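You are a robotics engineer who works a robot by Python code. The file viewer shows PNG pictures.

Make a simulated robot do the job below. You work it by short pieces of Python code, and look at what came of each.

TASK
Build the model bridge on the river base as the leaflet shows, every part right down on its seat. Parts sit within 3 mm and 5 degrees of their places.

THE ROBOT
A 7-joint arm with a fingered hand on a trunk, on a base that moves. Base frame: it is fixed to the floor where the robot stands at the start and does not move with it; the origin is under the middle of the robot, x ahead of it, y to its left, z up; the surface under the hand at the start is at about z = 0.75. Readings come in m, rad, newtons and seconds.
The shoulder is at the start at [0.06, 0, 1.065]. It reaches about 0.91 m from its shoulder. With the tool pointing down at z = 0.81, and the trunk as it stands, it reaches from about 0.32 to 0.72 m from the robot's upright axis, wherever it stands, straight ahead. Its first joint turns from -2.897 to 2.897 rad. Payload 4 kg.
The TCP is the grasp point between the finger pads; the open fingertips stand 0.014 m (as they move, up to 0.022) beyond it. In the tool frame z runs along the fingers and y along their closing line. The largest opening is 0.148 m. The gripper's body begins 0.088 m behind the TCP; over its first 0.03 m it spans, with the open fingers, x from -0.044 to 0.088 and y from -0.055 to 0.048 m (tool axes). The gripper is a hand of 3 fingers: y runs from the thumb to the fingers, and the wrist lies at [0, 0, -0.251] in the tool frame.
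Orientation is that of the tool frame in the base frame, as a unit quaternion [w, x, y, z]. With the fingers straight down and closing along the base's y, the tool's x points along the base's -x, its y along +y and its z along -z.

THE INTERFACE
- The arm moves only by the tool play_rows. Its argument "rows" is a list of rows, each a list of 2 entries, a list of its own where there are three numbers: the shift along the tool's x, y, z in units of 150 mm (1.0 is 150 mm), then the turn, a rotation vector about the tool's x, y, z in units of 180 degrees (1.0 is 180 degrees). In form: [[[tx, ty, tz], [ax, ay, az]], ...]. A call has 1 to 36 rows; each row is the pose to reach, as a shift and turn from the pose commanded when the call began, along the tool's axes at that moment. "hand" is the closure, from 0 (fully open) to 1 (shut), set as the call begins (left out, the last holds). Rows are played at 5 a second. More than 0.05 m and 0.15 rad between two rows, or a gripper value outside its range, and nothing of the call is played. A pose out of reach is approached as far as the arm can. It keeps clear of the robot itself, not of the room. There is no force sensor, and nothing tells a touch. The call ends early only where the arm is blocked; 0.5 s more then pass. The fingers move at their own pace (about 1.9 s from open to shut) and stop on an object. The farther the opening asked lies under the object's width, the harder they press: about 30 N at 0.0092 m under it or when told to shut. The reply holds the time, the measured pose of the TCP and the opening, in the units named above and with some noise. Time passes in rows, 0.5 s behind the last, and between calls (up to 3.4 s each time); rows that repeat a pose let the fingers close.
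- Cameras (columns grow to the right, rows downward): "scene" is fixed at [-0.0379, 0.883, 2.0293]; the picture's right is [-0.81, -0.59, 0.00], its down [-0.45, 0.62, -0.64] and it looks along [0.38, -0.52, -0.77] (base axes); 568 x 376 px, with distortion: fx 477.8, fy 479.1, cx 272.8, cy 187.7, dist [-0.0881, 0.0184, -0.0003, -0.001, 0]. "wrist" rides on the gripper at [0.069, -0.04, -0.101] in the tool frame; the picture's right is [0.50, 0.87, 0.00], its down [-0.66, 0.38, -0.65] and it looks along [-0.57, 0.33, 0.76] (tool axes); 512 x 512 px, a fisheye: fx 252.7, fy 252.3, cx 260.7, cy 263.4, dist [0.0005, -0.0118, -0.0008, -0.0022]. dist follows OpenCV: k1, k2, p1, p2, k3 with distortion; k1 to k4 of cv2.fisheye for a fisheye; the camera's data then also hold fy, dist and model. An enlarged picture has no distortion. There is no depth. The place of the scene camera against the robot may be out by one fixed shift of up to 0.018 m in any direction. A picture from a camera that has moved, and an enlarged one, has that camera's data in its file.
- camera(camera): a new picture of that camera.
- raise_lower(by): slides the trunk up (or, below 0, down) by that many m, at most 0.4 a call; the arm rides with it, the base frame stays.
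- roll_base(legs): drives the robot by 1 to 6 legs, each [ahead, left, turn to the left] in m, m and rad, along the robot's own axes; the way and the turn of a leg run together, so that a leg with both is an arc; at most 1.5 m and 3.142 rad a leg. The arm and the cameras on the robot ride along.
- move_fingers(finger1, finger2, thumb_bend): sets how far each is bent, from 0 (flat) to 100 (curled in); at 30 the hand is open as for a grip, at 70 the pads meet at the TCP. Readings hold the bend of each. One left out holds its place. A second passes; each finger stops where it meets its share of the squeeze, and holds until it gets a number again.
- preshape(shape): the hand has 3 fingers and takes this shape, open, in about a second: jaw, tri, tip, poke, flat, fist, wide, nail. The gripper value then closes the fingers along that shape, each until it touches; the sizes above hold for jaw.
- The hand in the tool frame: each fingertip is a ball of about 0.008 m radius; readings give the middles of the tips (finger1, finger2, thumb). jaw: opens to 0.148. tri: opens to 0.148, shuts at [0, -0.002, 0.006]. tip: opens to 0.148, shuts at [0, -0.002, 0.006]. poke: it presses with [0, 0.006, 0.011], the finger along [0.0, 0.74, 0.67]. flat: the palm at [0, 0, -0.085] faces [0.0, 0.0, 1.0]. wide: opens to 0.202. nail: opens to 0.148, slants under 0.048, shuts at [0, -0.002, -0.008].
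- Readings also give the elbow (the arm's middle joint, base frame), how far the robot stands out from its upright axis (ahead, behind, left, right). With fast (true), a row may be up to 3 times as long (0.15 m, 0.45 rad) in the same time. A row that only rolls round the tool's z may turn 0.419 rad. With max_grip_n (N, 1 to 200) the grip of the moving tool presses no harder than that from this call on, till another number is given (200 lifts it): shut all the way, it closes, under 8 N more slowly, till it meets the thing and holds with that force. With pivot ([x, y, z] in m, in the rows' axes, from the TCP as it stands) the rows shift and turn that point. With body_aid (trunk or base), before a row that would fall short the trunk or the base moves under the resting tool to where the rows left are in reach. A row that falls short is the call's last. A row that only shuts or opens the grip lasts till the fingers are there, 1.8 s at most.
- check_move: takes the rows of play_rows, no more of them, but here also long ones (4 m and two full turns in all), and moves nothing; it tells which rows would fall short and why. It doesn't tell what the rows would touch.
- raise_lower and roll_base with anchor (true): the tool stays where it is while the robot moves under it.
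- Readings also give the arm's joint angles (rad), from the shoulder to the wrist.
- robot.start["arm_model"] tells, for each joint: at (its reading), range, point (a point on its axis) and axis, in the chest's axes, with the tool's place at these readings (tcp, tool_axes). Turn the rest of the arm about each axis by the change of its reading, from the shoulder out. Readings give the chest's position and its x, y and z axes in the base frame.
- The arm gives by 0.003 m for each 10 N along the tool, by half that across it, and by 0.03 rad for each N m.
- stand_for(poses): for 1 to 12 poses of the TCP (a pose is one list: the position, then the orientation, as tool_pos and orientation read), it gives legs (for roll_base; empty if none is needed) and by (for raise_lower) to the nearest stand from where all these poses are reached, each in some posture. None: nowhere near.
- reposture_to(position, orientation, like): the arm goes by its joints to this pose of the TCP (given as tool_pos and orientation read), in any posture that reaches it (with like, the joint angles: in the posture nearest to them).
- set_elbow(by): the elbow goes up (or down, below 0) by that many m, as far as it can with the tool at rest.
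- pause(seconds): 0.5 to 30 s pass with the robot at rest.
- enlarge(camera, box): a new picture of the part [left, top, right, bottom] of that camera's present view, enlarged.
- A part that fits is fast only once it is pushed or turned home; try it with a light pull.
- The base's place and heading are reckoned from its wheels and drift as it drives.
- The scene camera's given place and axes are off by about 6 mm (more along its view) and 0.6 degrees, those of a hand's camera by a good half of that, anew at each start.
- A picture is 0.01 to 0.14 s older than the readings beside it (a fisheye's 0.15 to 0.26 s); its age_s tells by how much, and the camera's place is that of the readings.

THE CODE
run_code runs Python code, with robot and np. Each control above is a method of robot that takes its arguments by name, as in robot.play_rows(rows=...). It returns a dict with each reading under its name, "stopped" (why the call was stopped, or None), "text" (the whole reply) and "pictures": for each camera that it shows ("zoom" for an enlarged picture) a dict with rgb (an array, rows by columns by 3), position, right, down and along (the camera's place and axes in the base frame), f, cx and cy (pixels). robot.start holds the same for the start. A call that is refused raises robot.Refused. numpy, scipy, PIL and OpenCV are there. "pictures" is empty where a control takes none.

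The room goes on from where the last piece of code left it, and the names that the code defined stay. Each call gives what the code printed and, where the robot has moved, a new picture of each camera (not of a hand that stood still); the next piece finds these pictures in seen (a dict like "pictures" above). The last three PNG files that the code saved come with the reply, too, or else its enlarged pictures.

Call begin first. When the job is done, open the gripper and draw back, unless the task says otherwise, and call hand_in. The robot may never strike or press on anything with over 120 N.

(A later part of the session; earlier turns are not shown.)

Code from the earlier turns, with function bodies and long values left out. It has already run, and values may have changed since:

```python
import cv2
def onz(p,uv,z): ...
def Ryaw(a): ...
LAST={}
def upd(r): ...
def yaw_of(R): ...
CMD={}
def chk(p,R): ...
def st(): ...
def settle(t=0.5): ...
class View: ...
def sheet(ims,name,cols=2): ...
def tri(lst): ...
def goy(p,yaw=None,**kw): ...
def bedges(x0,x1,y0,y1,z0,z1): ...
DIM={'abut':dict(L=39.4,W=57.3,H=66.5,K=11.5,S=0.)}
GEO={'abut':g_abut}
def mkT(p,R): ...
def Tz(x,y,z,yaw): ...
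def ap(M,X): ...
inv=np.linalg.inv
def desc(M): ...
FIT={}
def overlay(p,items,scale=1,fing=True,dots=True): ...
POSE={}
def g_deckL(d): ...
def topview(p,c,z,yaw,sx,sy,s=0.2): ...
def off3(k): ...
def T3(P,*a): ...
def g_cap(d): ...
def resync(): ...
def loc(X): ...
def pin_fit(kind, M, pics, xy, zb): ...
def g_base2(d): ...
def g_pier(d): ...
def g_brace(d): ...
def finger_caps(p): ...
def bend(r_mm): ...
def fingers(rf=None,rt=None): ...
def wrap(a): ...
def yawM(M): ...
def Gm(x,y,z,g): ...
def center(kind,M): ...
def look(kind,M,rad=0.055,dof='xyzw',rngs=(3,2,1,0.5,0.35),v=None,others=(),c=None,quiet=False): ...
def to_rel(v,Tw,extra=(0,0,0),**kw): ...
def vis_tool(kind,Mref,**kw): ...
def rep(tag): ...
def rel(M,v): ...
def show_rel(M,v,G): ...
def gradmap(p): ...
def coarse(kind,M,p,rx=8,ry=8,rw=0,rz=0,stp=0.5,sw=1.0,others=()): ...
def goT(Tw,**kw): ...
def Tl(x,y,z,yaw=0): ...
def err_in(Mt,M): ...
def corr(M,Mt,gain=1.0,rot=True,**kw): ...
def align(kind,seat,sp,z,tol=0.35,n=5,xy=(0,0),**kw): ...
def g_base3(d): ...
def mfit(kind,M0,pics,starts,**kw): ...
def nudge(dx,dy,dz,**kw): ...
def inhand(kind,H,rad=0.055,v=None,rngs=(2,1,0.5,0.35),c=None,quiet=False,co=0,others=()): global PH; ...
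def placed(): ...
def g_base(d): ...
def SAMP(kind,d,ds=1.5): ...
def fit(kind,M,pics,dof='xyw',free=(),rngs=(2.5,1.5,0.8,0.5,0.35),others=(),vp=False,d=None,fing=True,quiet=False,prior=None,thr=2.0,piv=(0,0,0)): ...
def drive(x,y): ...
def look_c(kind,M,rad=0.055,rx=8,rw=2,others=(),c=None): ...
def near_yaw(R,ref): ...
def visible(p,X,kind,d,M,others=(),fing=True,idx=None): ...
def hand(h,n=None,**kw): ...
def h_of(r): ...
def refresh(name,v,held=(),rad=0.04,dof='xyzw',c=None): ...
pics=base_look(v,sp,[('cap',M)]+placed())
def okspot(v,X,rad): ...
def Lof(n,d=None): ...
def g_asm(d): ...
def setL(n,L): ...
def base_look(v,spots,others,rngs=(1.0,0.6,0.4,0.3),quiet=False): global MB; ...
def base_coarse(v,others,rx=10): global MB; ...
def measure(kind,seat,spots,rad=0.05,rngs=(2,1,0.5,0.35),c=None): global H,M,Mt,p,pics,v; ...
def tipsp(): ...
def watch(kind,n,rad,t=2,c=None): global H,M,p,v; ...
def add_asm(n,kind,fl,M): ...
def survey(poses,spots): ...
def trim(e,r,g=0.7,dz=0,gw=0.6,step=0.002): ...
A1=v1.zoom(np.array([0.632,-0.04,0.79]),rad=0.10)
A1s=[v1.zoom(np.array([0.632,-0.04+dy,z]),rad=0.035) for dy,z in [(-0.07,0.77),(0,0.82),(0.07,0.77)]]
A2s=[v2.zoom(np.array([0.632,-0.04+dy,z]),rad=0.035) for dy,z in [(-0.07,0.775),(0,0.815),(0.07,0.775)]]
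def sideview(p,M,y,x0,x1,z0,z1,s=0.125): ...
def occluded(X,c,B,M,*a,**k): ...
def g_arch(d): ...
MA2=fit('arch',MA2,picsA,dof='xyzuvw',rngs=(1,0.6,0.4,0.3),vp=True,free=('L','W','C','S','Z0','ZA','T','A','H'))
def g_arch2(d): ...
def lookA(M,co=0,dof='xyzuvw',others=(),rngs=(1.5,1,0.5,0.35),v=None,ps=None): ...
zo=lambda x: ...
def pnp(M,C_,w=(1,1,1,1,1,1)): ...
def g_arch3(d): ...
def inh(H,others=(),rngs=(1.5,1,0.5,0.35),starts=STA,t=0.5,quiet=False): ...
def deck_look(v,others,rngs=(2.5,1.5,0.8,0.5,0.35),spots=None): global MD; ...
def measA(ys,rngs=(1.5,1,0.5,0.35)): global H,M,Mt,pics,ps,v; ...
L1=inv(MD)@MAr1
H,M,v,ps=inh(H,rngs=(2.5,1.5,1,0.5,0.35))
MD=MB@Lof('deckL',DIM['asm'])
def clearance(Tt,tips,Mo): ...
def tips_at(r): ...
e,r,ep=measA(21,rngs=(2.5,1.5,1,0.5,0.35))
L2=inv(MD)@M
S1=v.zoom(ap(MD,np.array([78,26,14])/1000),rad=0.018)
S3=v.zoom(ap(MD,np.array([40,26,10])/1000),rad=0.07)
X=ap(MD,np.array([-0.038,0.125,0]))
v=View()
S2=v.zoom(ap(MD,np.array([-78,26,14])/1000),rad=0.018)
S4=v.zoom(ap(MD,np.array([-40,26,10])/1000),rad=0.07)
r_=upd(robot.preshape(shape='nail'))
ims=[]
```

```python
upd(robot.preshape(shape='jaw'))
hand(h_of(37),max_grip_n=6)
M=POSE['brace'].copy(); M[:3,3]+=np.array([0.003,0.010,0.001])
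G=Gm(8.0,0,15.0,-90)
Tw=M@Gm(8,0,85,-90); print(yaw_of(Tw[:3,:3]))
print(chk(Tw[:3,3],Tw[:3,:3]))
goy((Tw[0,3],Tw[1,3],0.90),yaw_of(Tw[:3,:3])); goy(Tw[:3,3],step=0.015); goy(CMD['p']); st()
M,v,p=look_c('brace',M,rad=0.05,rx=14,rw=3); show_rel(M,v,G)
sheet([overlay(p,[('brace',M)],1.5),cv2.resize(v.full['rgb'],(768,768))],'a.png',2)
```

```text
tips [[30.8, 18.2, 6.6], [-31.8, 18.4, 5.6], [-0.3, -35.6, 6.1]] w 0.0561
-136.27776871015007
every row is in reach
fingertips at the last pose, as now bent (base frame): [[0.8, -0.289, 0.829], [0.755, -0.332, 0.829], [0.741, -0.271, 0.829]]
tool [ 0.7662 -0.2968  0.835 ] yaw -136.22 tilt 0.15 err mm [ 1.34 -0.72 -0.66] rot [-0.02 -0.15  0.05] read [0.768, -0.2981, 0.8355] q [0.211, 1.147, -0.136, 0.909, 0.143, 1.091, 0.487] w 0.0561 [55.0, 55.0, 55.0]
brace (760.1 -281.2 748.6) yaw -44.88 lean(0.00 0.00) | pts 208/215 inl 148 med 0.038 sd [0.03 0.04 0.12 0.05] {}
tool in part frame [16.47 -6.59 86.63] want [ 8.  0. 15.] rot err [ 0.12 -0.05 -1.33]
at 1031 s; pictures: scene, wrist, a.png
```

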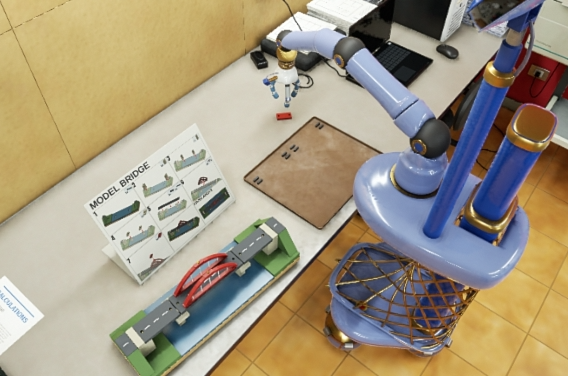

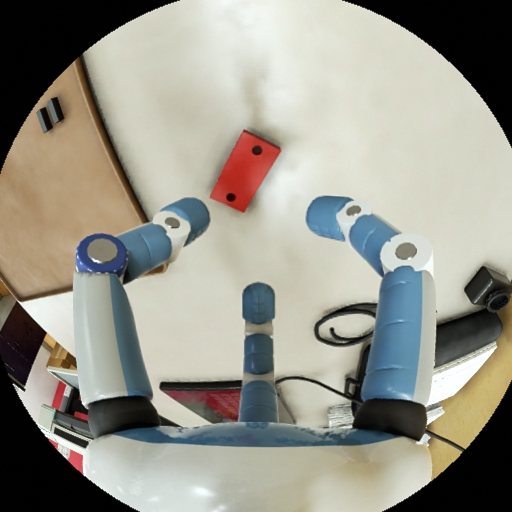

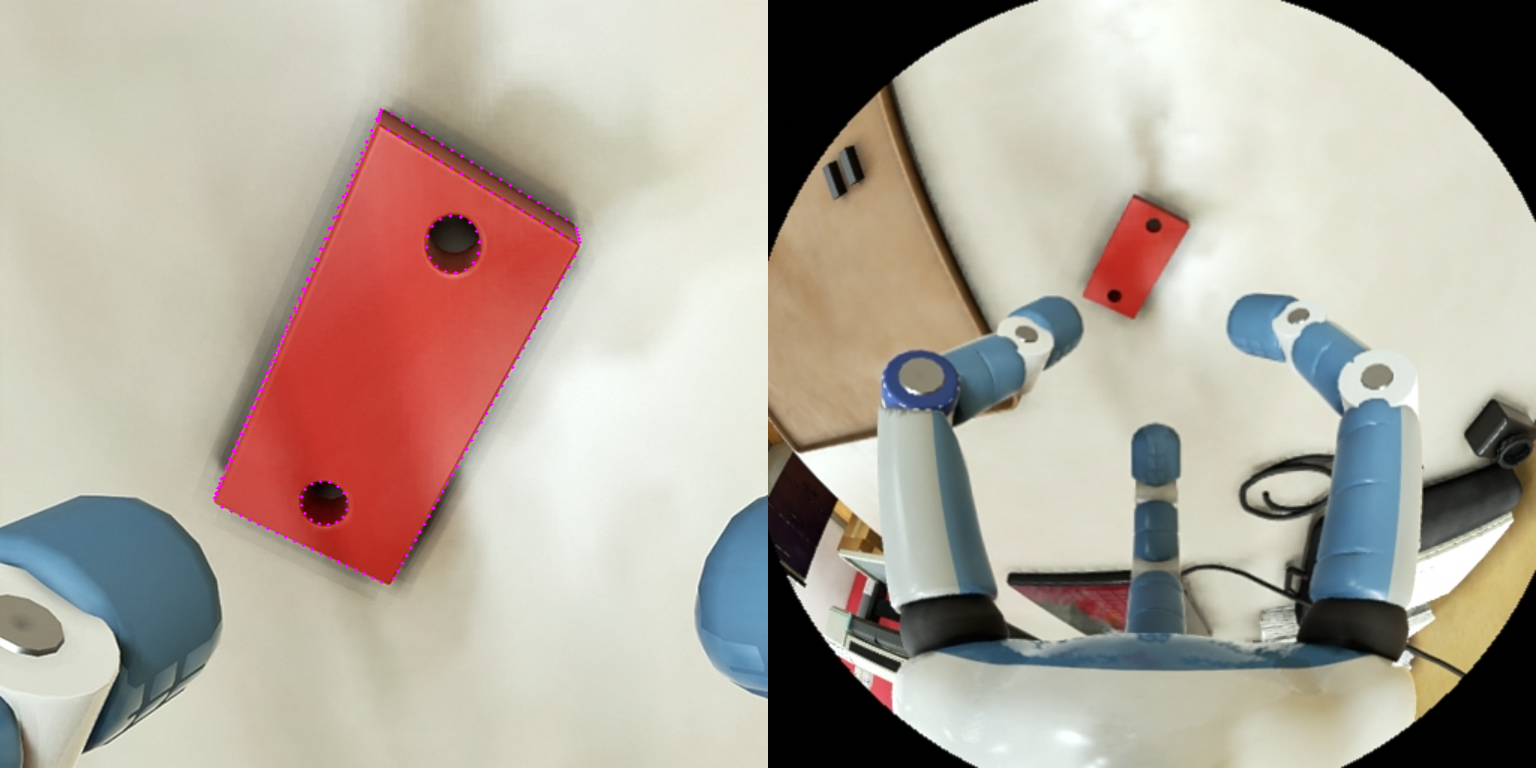

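```python
Tw=M@Gm(8,0,14,-90)
print(chk(Tw[:3,3],Tw[:3,:3]))
B1=p; vb1=v
to_rel(v,M@Gm(8,0,40,-90),step=0.008); goy(CMD['p']); st()
M,v,p=look_c('brace',M,rad=0.042,rx=4,rw=1); show_rel(M,v,G)
Mq=fit('brace',M,[B1,p],dof='xyzw',free=('L','W','H','R'),rngs=(1,0.5,0.35),vp=True)
sheet([overlay(p,[('brace',M)],1.5),cv2.resize(p['rgb'],(768,768))],'a.png',2)
```

```text
every row is in reach
fingertips at the last pose, as now bent (base frame): [[0.801, -0.279, 0.756], [0.757, -0.323, 0.756], [0.741, -0.262, 0.756]]
step mm [ -1.35  10.65 -46.63] dyaw 1.33
tool [ 0.7635 -0.2847  0.7889] yaw -135.13 tilt 0.08 err mm [-0.02  0.79 -0.1 ] rot [ 0.08  0.01 -0.18] read [0.7648, -0.2867, 0.7895] q [0.197, 1.211, -0.129, 0.929, 0.145, 1.009, 0.483] w 0.0561 [55.0, 55.0, 55.0]
brace (759.9 -281.0 749.5) yaw -44.87 lean(0.00 0.00) | pts 207/208 inl 191 med 0.023 sd [0.02 0.04 0.08 0.05] {}
tool in part frame [ 6.3  -0.28 39.72] want [ 8.  0. 15.] rot err [ 0.09  0.06 -0.3 ]
brace (760.0 -280.9 749.3) yaw -44.89 lean(0.00 0.00) | pts 416/424 inl 373 med 0.028 sd [0.31 0.31 0.4  0.05] {'L': 29.92, 'W': 57.76, 'H': 10.21, 'R': 3.64}
at 1033 s; pictures: scene, wrist, a.png
```

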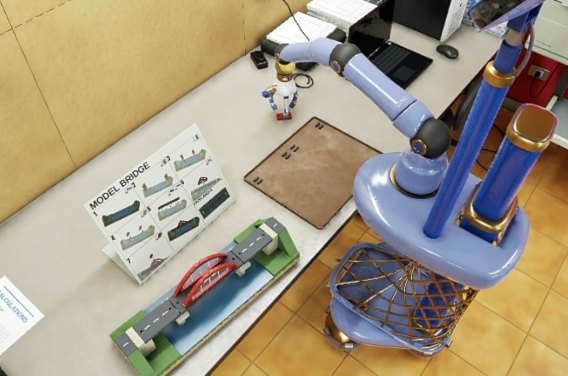

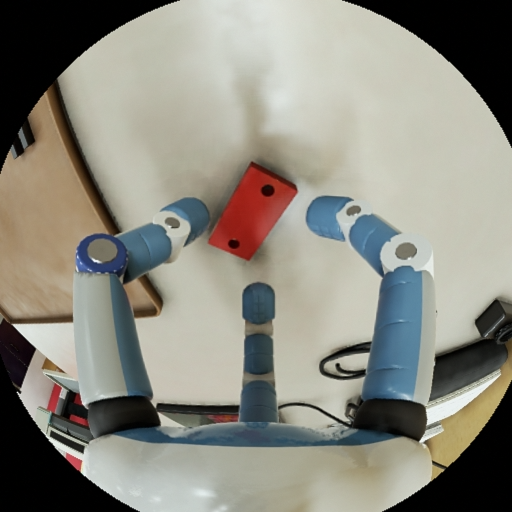

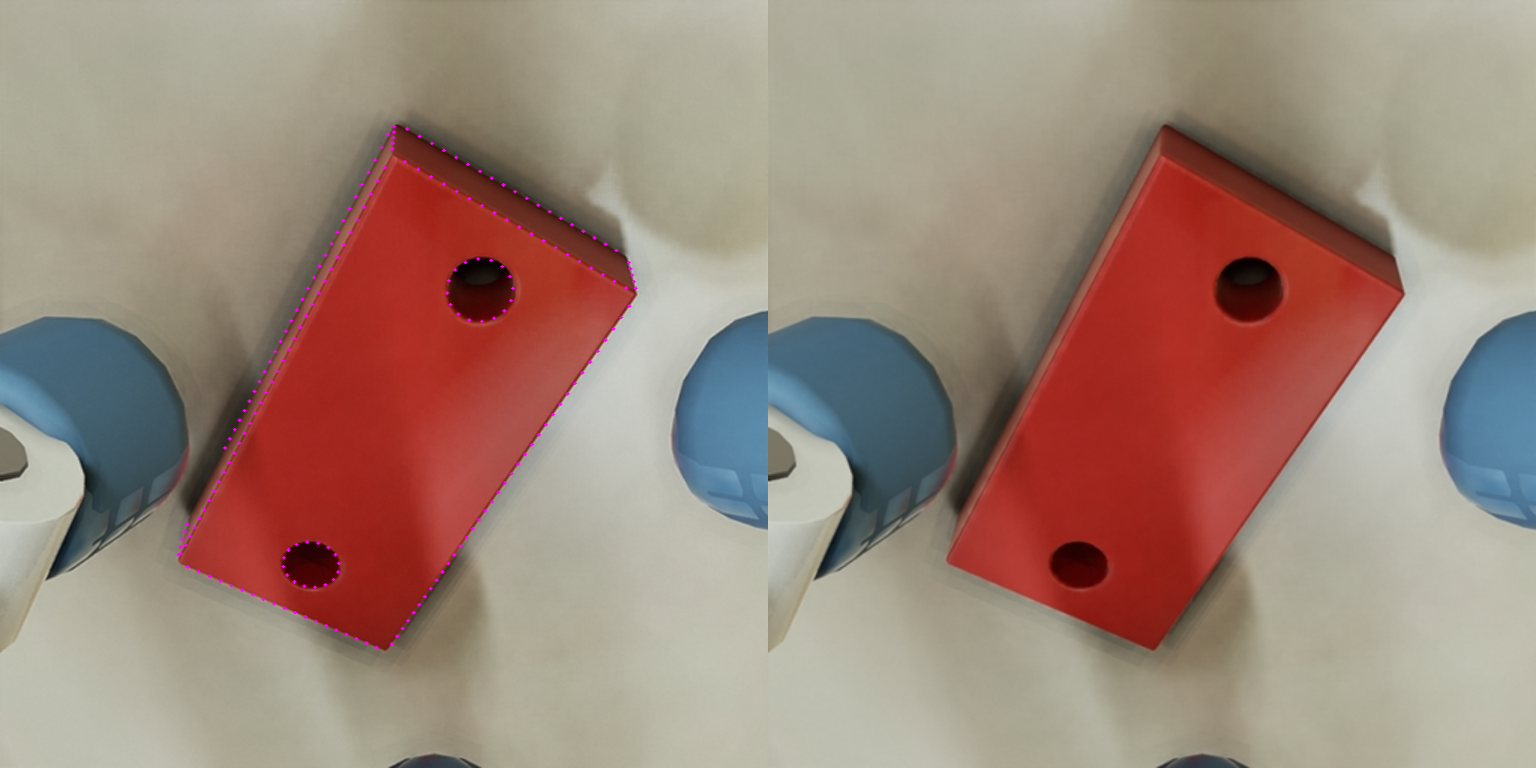

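```python
for z_,stp in [(28,0.004),(20,0.003),(15.0,0.002)]:
    to_rel(v,M@Gm(8,0,z_,-90),step=stp)
    M,v,p=look('brace',M,rad=0.04,rngs=(2,1,0.5,0.35)); show_rel(M,v,G)
print(LAST['fingertips'])
sheet([overlay(p,[('brace',M)],1.5),cv2.resize(v.full['rgb'],(768,768))],'a.png',2)
```

```text
step mm [  1.4   -1.   -11.72] dyaw 0.30
brace (760.4 -281.4 749.7) yaw -44.89 lean(0.00 0.00) | pts 203/203 inl 176 med 0.023 sd [0.02 0.04 0.08 0.05] {}
tool in part frame [ 8.32 -0.43 27.85] want [ 8.  0. 15.] rot err [0.01 0.09 0.2 ]
step mm [ 0.08  0.53 -7.85] dyaw -0.20
brace (760.0 -281.4 748.8) yaw -44.92 lean(0.00 0.00) | pts 209/211 inl 180 med 0.027 sd [0.02 0.04 0.07 0.05] {}
tool in part frame [ 8.21  0.7  20.02] want [ 8.  0. 15.] rot err [-0.02  0.09  0.19]
step mm [-0.64 -0.35 -5.02] dyaw -0.19
brace (758.9 -281.7 749.3) yaw -44.94 lean(0.00 0.00) | pts 198/215 inl 181 med 0.022 sd [0.02 0.04 0.07 0.05] {}
tool in part frame [ 8.34  0.5  15.99] want [ 8.  0. 15.] rot err [ 0.06 -0.   -0.31]
[[0.0308, 0.0182, 0.0066], [-0.0318, 0.0184, 0.0056], [-0.0003, -0.0356, 0.0061]]
at 1038 s; pictures: scene, wrist, a.png
```

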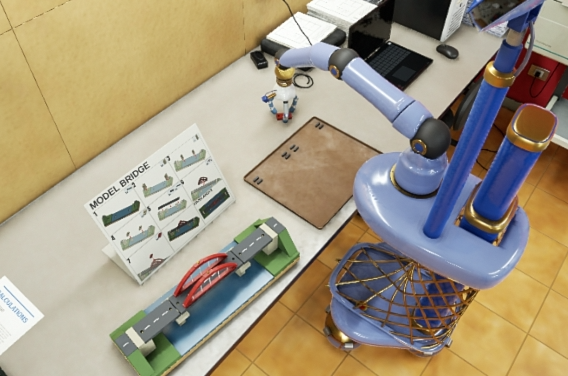

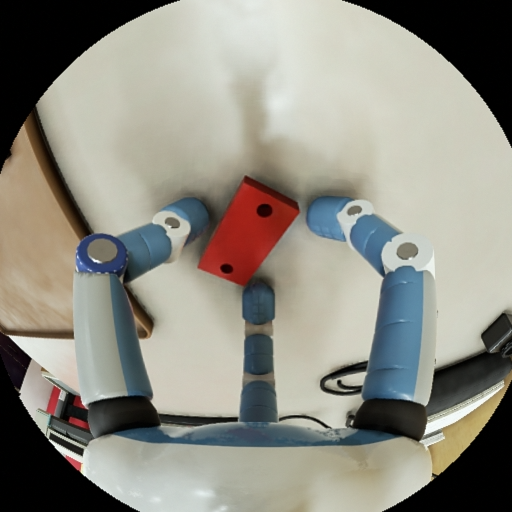

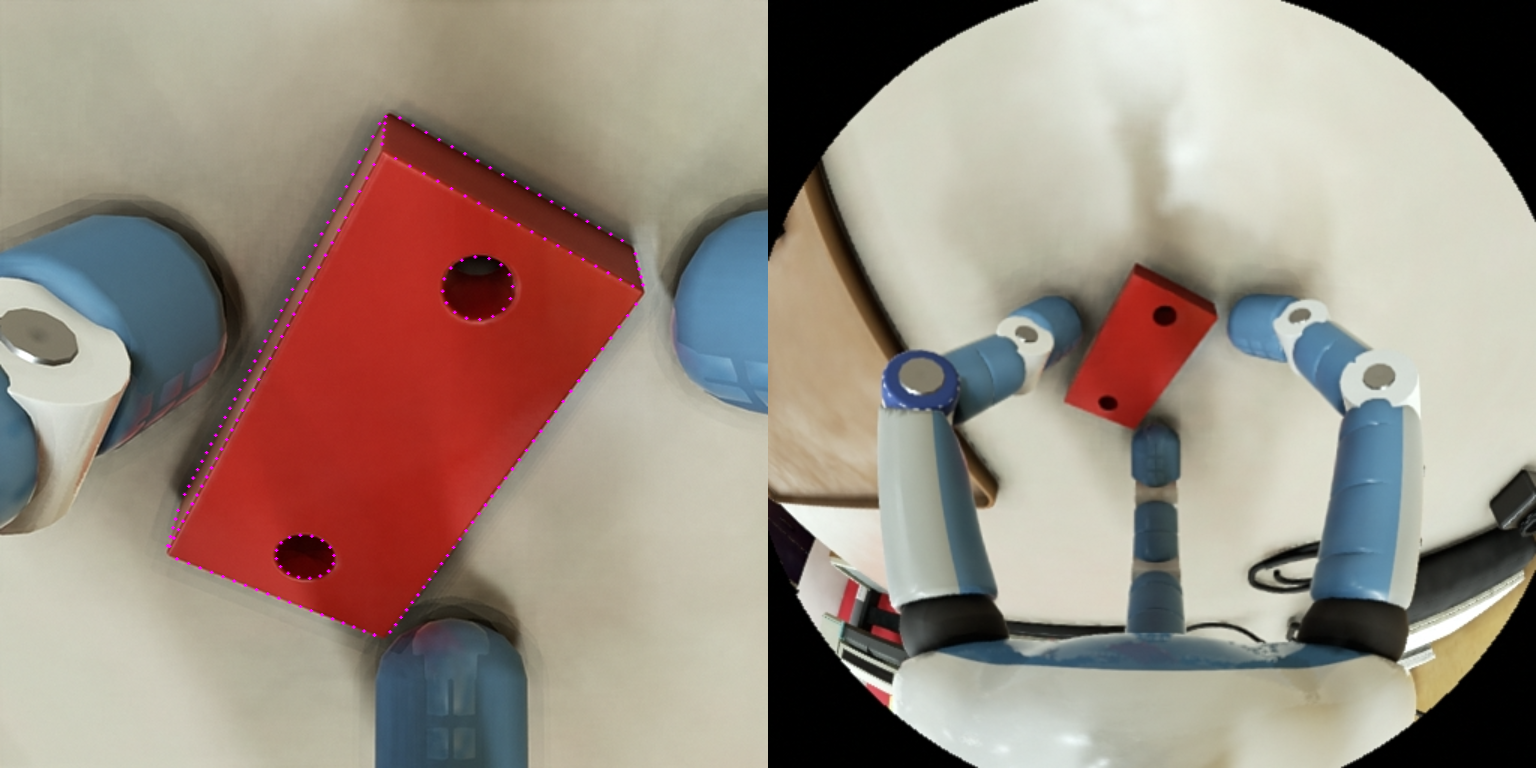

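```python
POSE['brace']=M.copy(); Mt=M.copy()
nudge(0,0,-1.0,step=0.002)
M,v,p=look('brace',M,rad=0.04,rngs=(2,1,0.5,0.35)); show_rel(M,v,G)
H=inv(mkT(v.p,v.R))@M
hand(h_of(31),max_grip_n=6)
watch('brace',1,0.04,t=0.5)
hand(h_of(27.7),max_grip_n=6)
watch('brace',3,0.04,t=1.2)
sheet([overlay(p,[('brace',M)],1.5),cv2.resize(v.full['rgb'],(768,768))],'a.png',2)
```

```text
brace (759.0 -281.7 749.3) yaw -44.92 lean(0.00 0.00) | pts 199/215 inl 182 med 0.025 sd [0.02 0.04 0.07 0.05] {}
tool in part frame [ 8.17  0.63 16.11] want [ 8.  0. 15.] rot err [ 0.13 -0.11 -0.34]
tips [[24.3, 14.2, 4.9], [-25.2, 14.7, 3.9], [0.3, -29.0, 5.7]] w 0.0444
z 748.9 tool in part [ 6.35  0.55 15.37] [ 0.17  0.43 -0.53] [[20.7, 24.7, 10.4], [20.8, -24.8, 11.3], [-22.7, 1.1, 9.9]] 138 158
tips [[20.1, 13.1, 4.5], [-19.4, 13.6, 4.0], [-0.3, -27.0, 5.0]] w 0.0411
z 748.9 tool in part [ 7.08  0.67 15.2 ] [ 0.23 -0.01 -0.44] [[18.8, 20.8, 10.5], [20.5, -18.8, 11.1], [-19.9, 0.6, 10.2]] 120 137
z 749.0 tool in part [ 7.06  0.63 15.12] [ 0.23  0.   -0.44] [[18.8, 20.8, 10.4], [20.5, -18.9, 11.0], [-19.9, 0.6, 10.1]] 119 137
z 749.0 tool in part [ 7.08  0.61 15.08] [ 0.2  -0.02 -0.43] [[18.8, 20.7, 10.4], [20.5, -18.9, 11.0], [-19.9, 0.5, 10.1]] 122 137
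at 1050 s; pictures: scene, wrist, a.png
```

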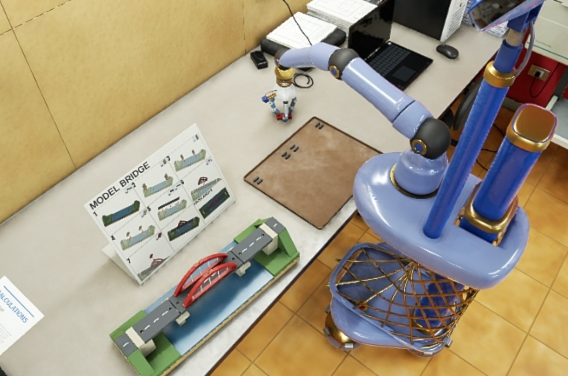

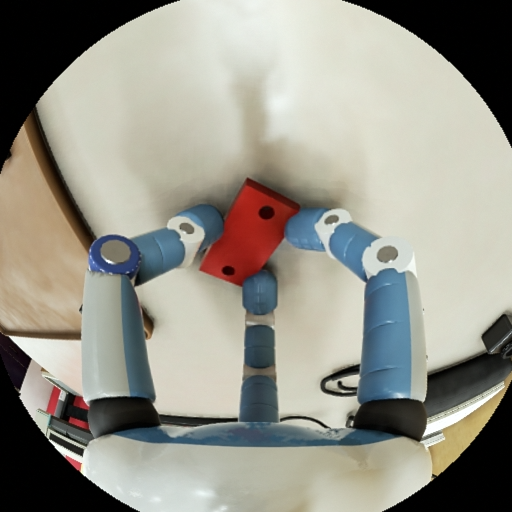

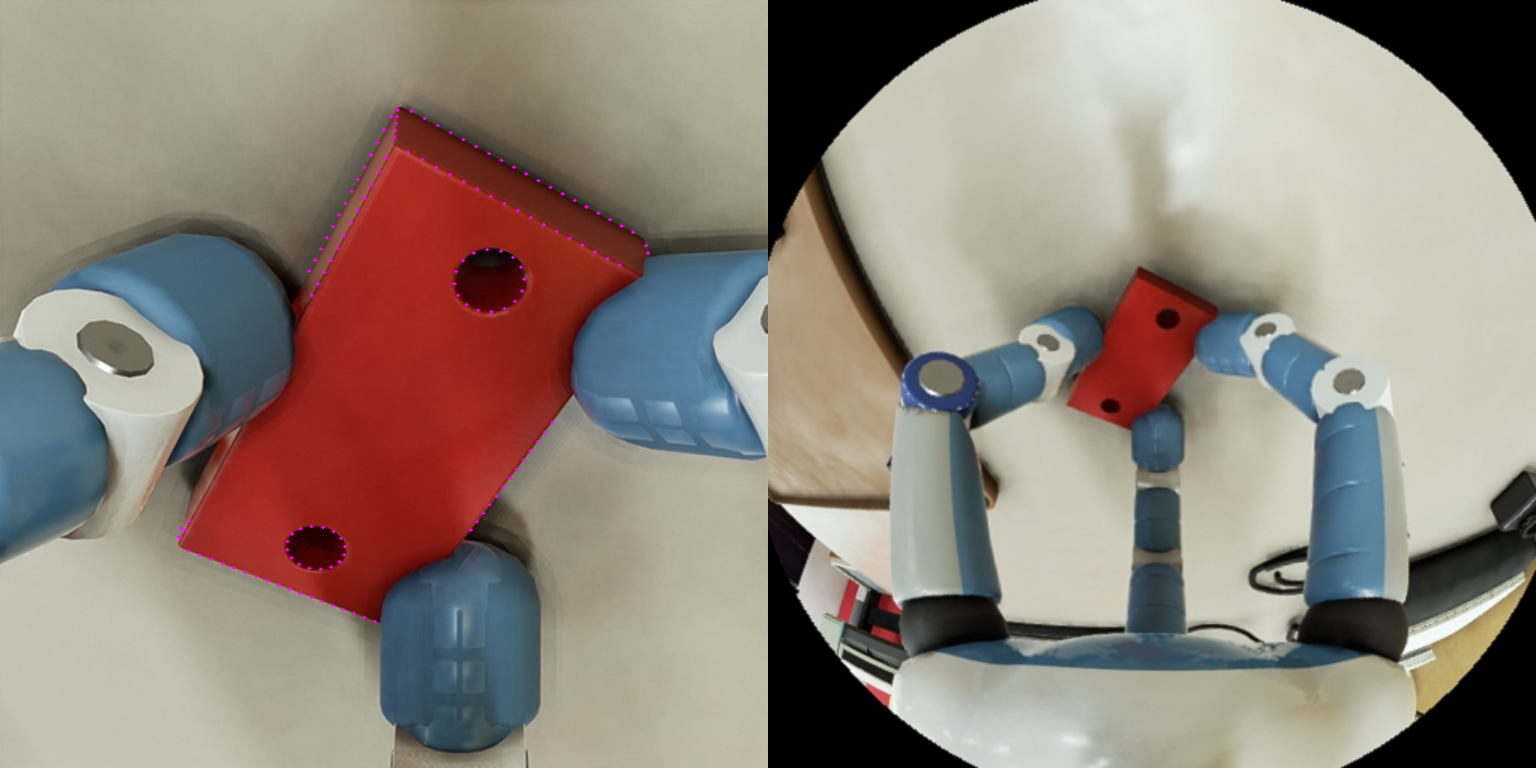

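```python
nudge(0,0,9,step=0.002)
watch('brace',4,0.04,t=2.0)
sheet([overlay(p,[('brace',M)],1.5),cv2.resize(v.full['rgb'],(768,768))],'a.png',2)
```

```text
z 757.8 tool in part [ 7.26  0.5  15.22] [ 0.32  0.05 -0.66] [[19.1, 20.6, 10.5], [20.4, -19.7, 10.2], [-19.7, 0.5, 10.2]] 131 139
z 757.7 tool in part [ 7.26  0.49 15.22] [ 0.34  0.06 -0.67] [[19.1, 20.6, 10.5], [20.4, -19.7, 10.2], [-19.7, 0.5, 10.3]] 130 139
z 757.7 tool in part [ 7.26  0.5  15.23] [ 0.34  0.07 -0.67] [[19.1, 20.6, 10.5], [20.4, -19.7, 10.2], [-19.7, 0.5, 10.3]] 130 139
z 757.7 tool in part [ 7.26  0.5  15.22] [ 0.34  0.07 -0.67] [[19.1, 20.6, 10.5], [20.4, -19.7, 10.2], [-19.7, 0.5, 10.3]] 130 139
at 1061 s; pictures: scene, wrist, a.png
```

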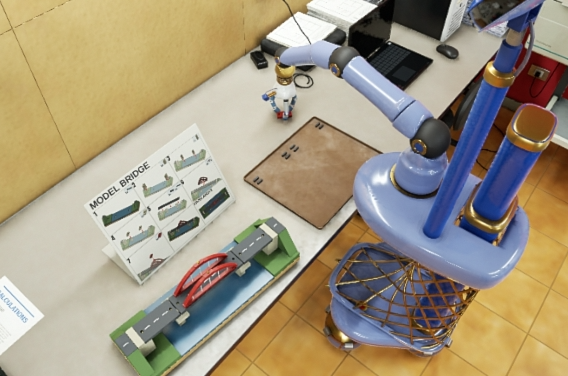

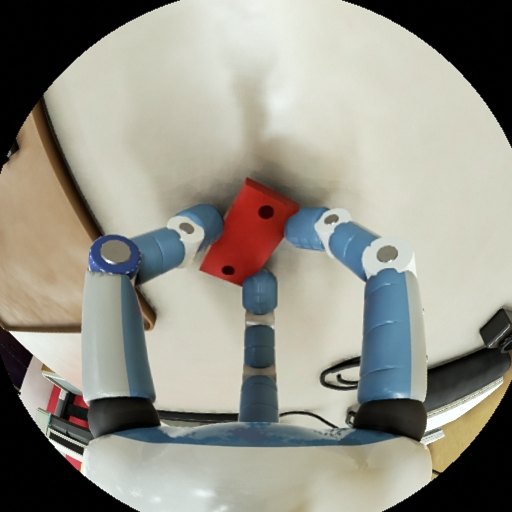

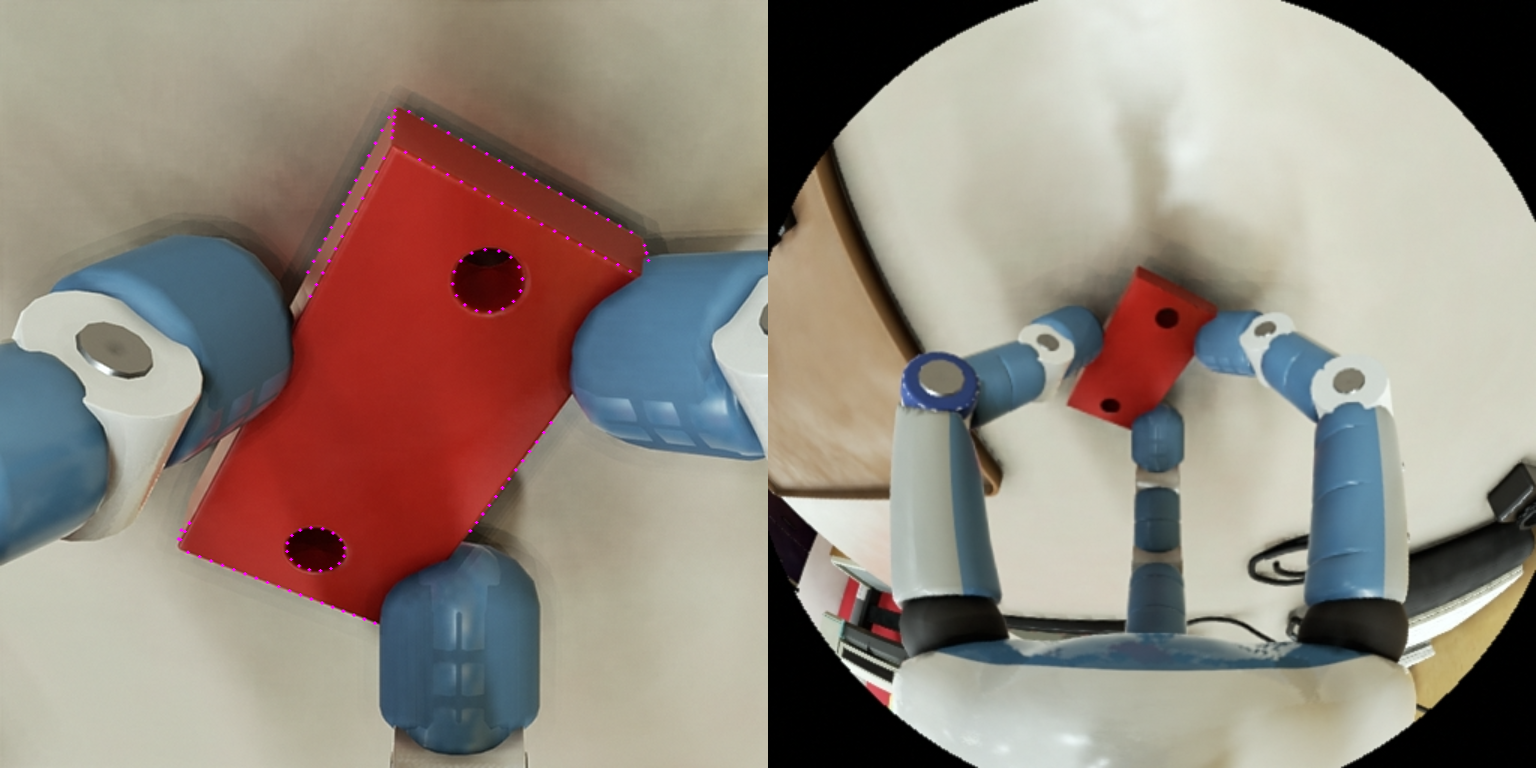

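```python
goy((CMD['p'][0],CMD['p'][1],0.805),step=0.008)
watch('brace',1,0.04,t=0.5)
goy((0.54,-0.13,0.805),-9,step=0.012,astep=0.08)
watch('brace',2,0.04,t=1.0)
st()
```

```text
z 789.1 tool in part [ 7.2   0.57 15.67] [ 1.18  0.41 -0.63] [[19.0, 20.7, 11.2], [20.3, -19.6, 10.3], [-19.8, 0.7, 10.9]] 119 139
z 788.8 tool in part [ 6.74  1.   15.96] [ 0.15 -1.81 -0.07] [[18.5, 21.2, 11.6], [19.8, -19.3, 11.7], [-21.4, 1.7, 9.5]] 128 144
z 788.8 tool in part [ 6.75  1.   15.96] [ 0.15 -1.75 -0.09] [[18.5, 21.2, 11.6], [19.8, -19.3, 11.7], [-21.4, 1.8, 9.5]] 128 144
tool [ 0.5415 -0.13    0.8037] yaw -9.20 tilt 0.10 err mm [ 1.54  0.03 -1.26] rot [ 0.1 -0.  -0.2] read [0.5411, -0.1308, 0.8053] q [0.255, 0.668, 0.307, 2.135, -0.494, 0.405, -0.948] w 0.0397 [62.0, 61.0, 59.0]
at 1073 s; pictures: scene, wrist, 2676_zoom.png, 2681_zoom.png, 2685_zoom.png
```

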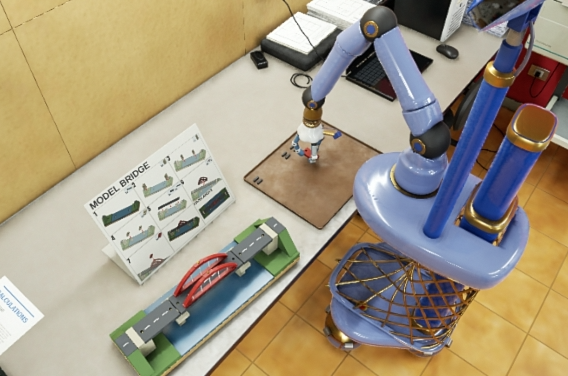

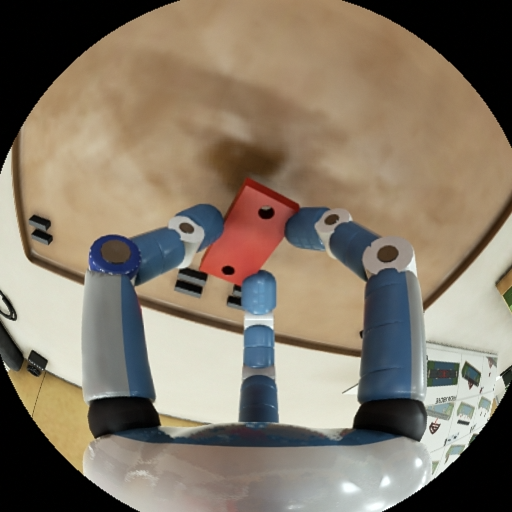

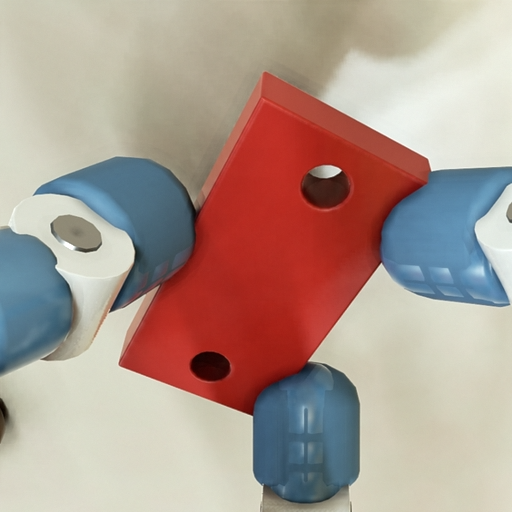

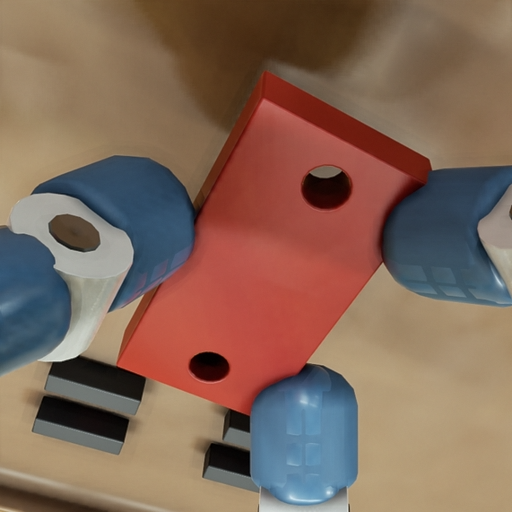

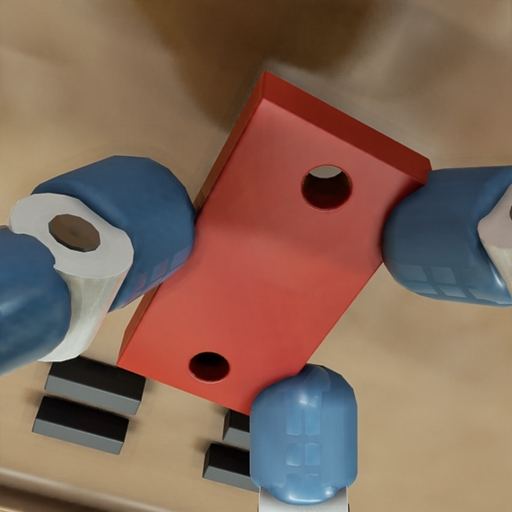

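```python
Ma=Tz(*POSE['arch1'][:3,3],yawM(POSE['arch1']))
t1=topview(A1,ap(MA2,np.array([-0.078,0,0])),0.7535+0.0075,yawM(MA2),45,45,0.15)
t2=topview(A1,ap(MA2,np.array([-0.078,0,0])),0.7535+0.011,yawM(MA2),45,45,0.15)
Ph={}
Ph['near_top_l']=tri([(A1s[0],(178,186)),(A2s[0],(172,126))])
Ph['near_top_inner_l']=tri([(A1s[0],(187,218)),(A2s[0],(179,150))])
Ph['near_bot_l']=tri([(A1s[0],(196,164)),(A2s[0],(186,88))])
Ph['near_top_r']=tri([(A1s[0],(307,183)),(A2s[0],(314,123))])
for k,(X,e_) in Ph.items(): print(k,(ap(inv(MA2),X)*1000).round(1),e_)
for q,uv in [(A1s[0],(100,455)),(A1s[0],(100,466)),(A2s[0],(100,342)),(A2s[0],(100,349))]:
    print((ap(inv(MA2),onz(q,np.array([uv],float),0.7645))*1000).round(1))
ph=v.zoom(ap(POSE['arch2'],np.array([0.1,0,-0.005])),rad=0.06)
sheet([t1,t2,ph['rgb']],'a.png',3)
```

```text
near_top_l [-89.1  11.4  -2.7] [1.3, 1.3]
near_top_inner_l [-89.4   5.2  -3.1] [2.3, 2.5]
near_bot_l [-88.5  11.8 -11.4] [3.4, 3.6]
near_top_r [-65.8  11.5  -2.9] [0.8, 0.8]
[[-118.   -44.     0.1]]
[[-118.8  -46.6    0.1]]
[[-116.1  -44.     0.1]]
[[-116.7  -46.2    0.1]]
at 1073 s; pictures: a.png
```

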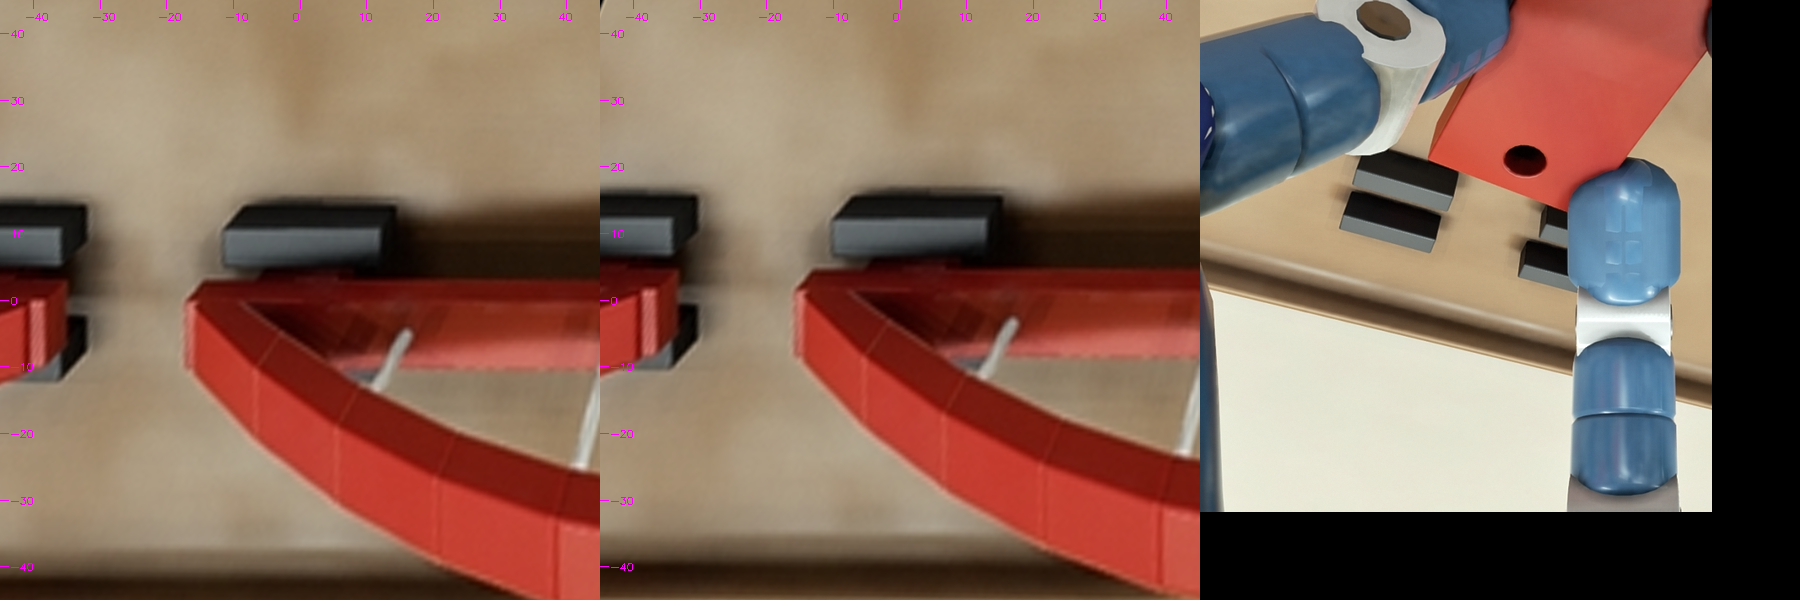

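```python
def g_hold(d):
    E=[];B=[]
    for cx in(0,d['D']):
        for s in(-1,1):
            y0,y1=sorted((s*d['I'],s*d['O'])); b=(cx-d['L']/2,cx+d['L']/2,y0,y1,0,d['H']); B.append(b); E+=bedges(*b)
    return E,B,{}
GEO['hold']=g_hold; DIM['hold']=dict(L=23.6,I=5.5,O=11.5,H=8.2,D=44.0)
MH=Tz(*ap(POSE['arch2'],np.array([0.078,0,-0.0112])),yawM(POSE['arch2']))
goy((0.585,-0.185,0.805),-3,step=0.008); goy(CMD['p'])
watch('brace',1,0.04,t=0.5)
ph=v.zoom(ap(MH,np.array([0.015,0,0.004])),rad=0.05)
MH=coarse('hold',MH,ph,8,8,2,others=[('brace',M)])
MH=fit('hold',MH,[ph],dof='xyzw',rngs=(1.5,1,0.5,0.35),others=[('brace',M)])
sheet([overlay(ph,[('hold',MH),('brace',M)],1.5),cv2.resize(v.full['rgb'],(768,768))],'a.png',2)
```

```text
z 789.1 tool in part [ 6.85  0.81 15.6 ] [-0.15 -1.2  -0.17] [[19.3, 22.0, 12.2], [19.8, -19.5, 11.3], [-21.3, 1.6, 9.4]] 127 145
hold (625.1 -157.1 753.6) yaw 86.99 lean(0.00 0.00) | pts 127/156 inl 102 med 0.086 sd [0.23 0.23 0.3  0.08] {}
at 1076 s; pictures: scene, wrist, a.png
```

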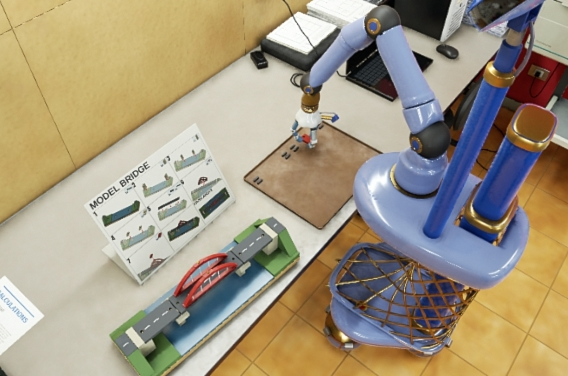

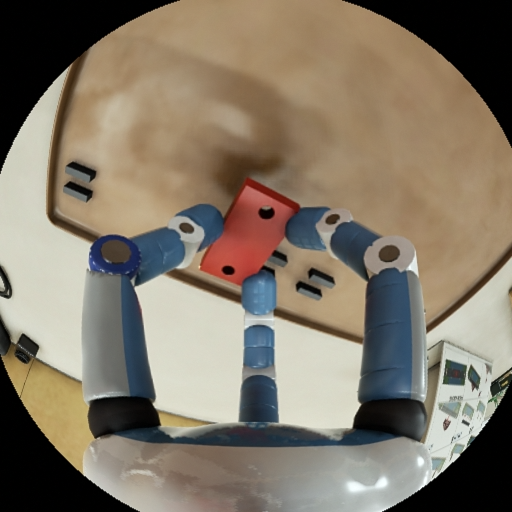

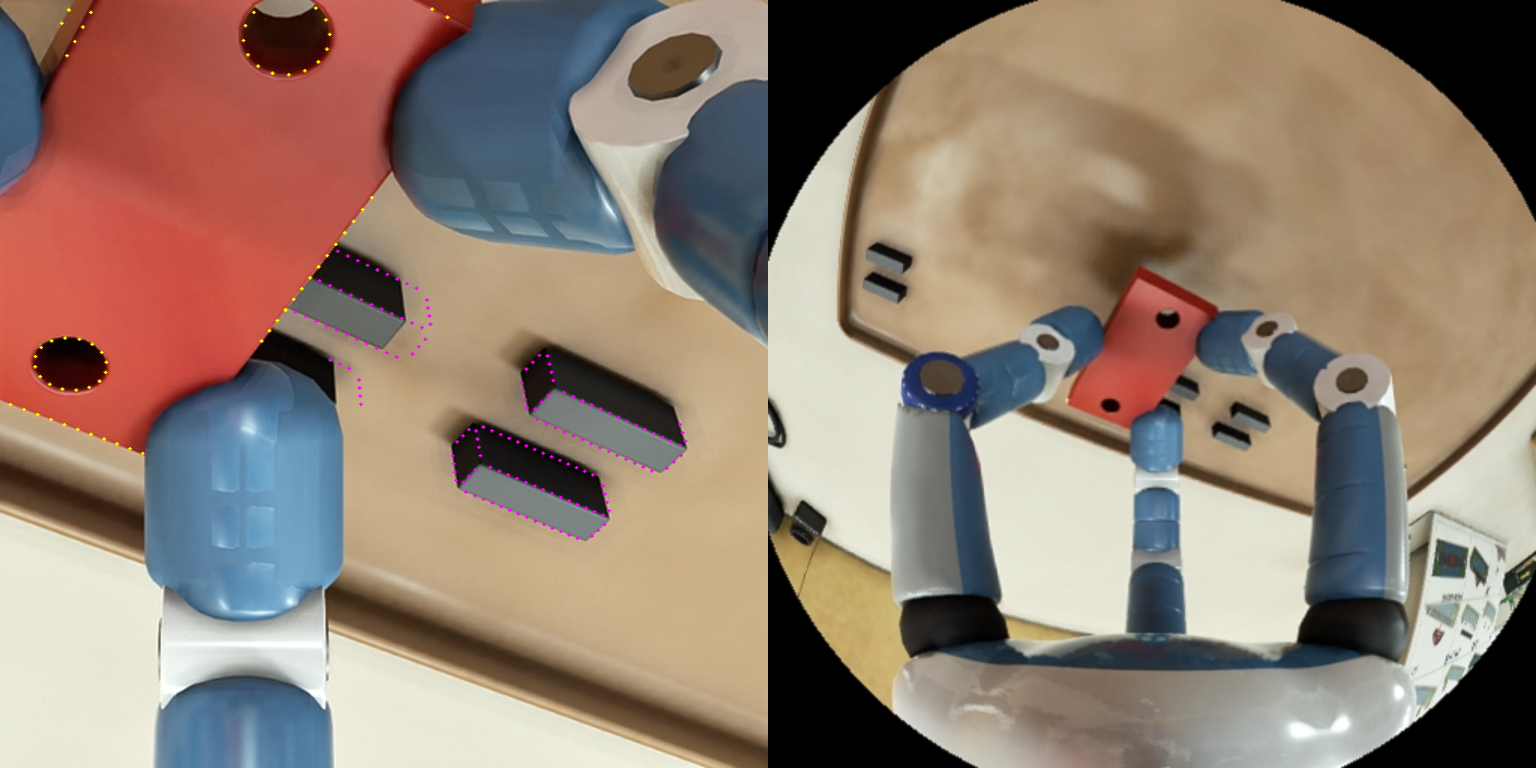

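```python
DIM['hold']['D']=47.5; MH=MH@Tl(-3.5,0,0,0)
MH=fit('hold',MH,[ph],dof='xyzw',rngs=(1.5,1,0.5,0.35),others=[('brace',M)],free=('D',),prior=[10,10,1,10]); DIM['hold']=dict(FIT['d'])
Mt=MH@Tl(0,0,8.2,0)
corr(M,Mt@Tl(0,0,22,0),step=0.006); goT(mkT(CMD['p'],CMD['R']))
def measH():
    global MH,Mt,ph
    watch('brace',1,0.04,t=0.3)
    ph=v.zoom(ap(MH,np.array([0.025,0,0.004])),rad=0.05)
    MH=fit('hold',MH,[ph],dof='xyzw',rngs=(2.5,1.5,1,0.5,0.35),others=[('brace',M)],prior=[10,10,0.5,1])
    Mt=MH@Tl(0,0,8.2,0); e,r=err_in(Mt,M); print('err',e.round(2),r.round(2)); return e,r
e,r=measH()
trim(e,r,0.8,-(e[2]-6),step=0.004)
e,r=measH()
sheet([overlay(ph,[('hold',MH),('brace',M)],1.5),cv2.resize(v.full['rgb'],(768,768))],'a.png',2)
```

```text
hold (625.0 -161.1 753.4) yaw 86.95 lean(0.00 0.00) | pts 125/143 inl 101 med 0.073 sd [0.22 0.18 0.29 0.08] {'D': 48.16}
Traceback (most recent call last):
  File "code158", line 11, in <module>
    e,r=measH()
        ~~~~~^^
  File "code158", line 7, in measH
    watch('brace',1,0.04,t=0.3)
    ~~~~~^^^^^^^^^^^^^^^^^^^^^^
  File "code89", line 6, in watch
    settle(t)
    ~~~~~~^^^
  File "code8", line 2, in settle
    def settle(t=0.5): return upd(robot.pause(seconds=t))
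                                  ~~~~~~~~~~~^^^^^^^^^^^
Refused: 0.3 is not a number from 0.5 to 30
at 1079 s; pictures: scene, wrist
```

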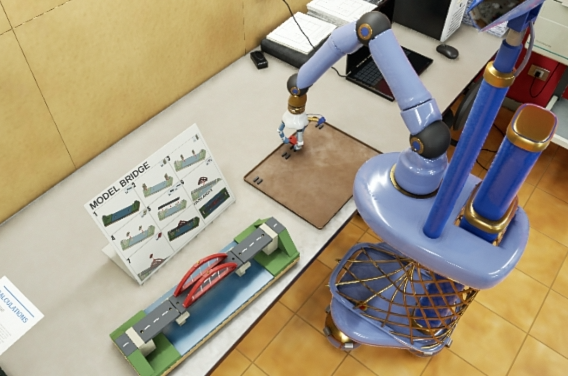

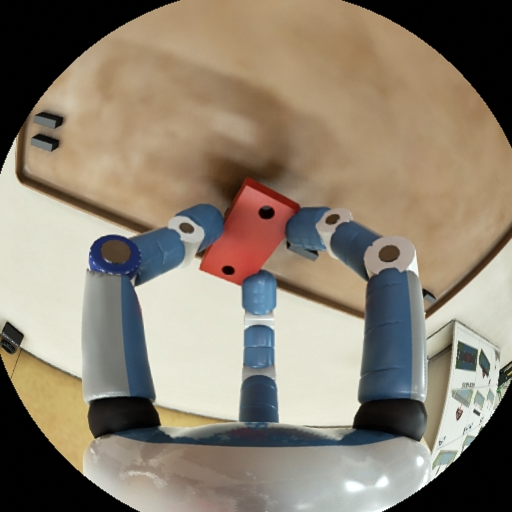

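```python
def measH():
    global MH,Mt,ph
    watch('brace',1,0.04,t=0.5)
    ph=v.zoom(ap(MH,np.array([0.025,0,0.004])),rad=0.05)
    Mt=MH@Tl(0,0,8.2,0); e,r=err_in(Mt,M); print('err',e.round(2),r.round(2)); return e,r
e,r=measH()
trim(e,r,0.8,-(e[2]-6),step=0.004)
e,r=measH()
sheet([overlay(ph,[('hold',MH),('brace',M)],1.5),cv2.resize(v.full['rgb'],(768,768))],'a.png',2)
```

```text
z 784.1 tool in part [ 6.96  0.84 15.59] [-0.24 -1.15  0.03] [[19.3, 22.0, 12.2], [20.0, -19.5, 11.3], [-21.2, 1.5, 9.4]] 122 145
err [-0.36  1.5  22.52] [-0.29 -0.04 -0.39]
z 767.4 tool in part [ 6.87  0.72 15.44] [-0.13 -1.39 -0.16] [[19.3, 21.9, 12.1], [19.8, -19.6, 11.2], [-21.3, 1.5, 9.2]] 126 145
err [1.62 0.91 5.8 ] [-0.46  0.2  -0.17]
at 1082 s; pictures: scene, wrist, a.png
```

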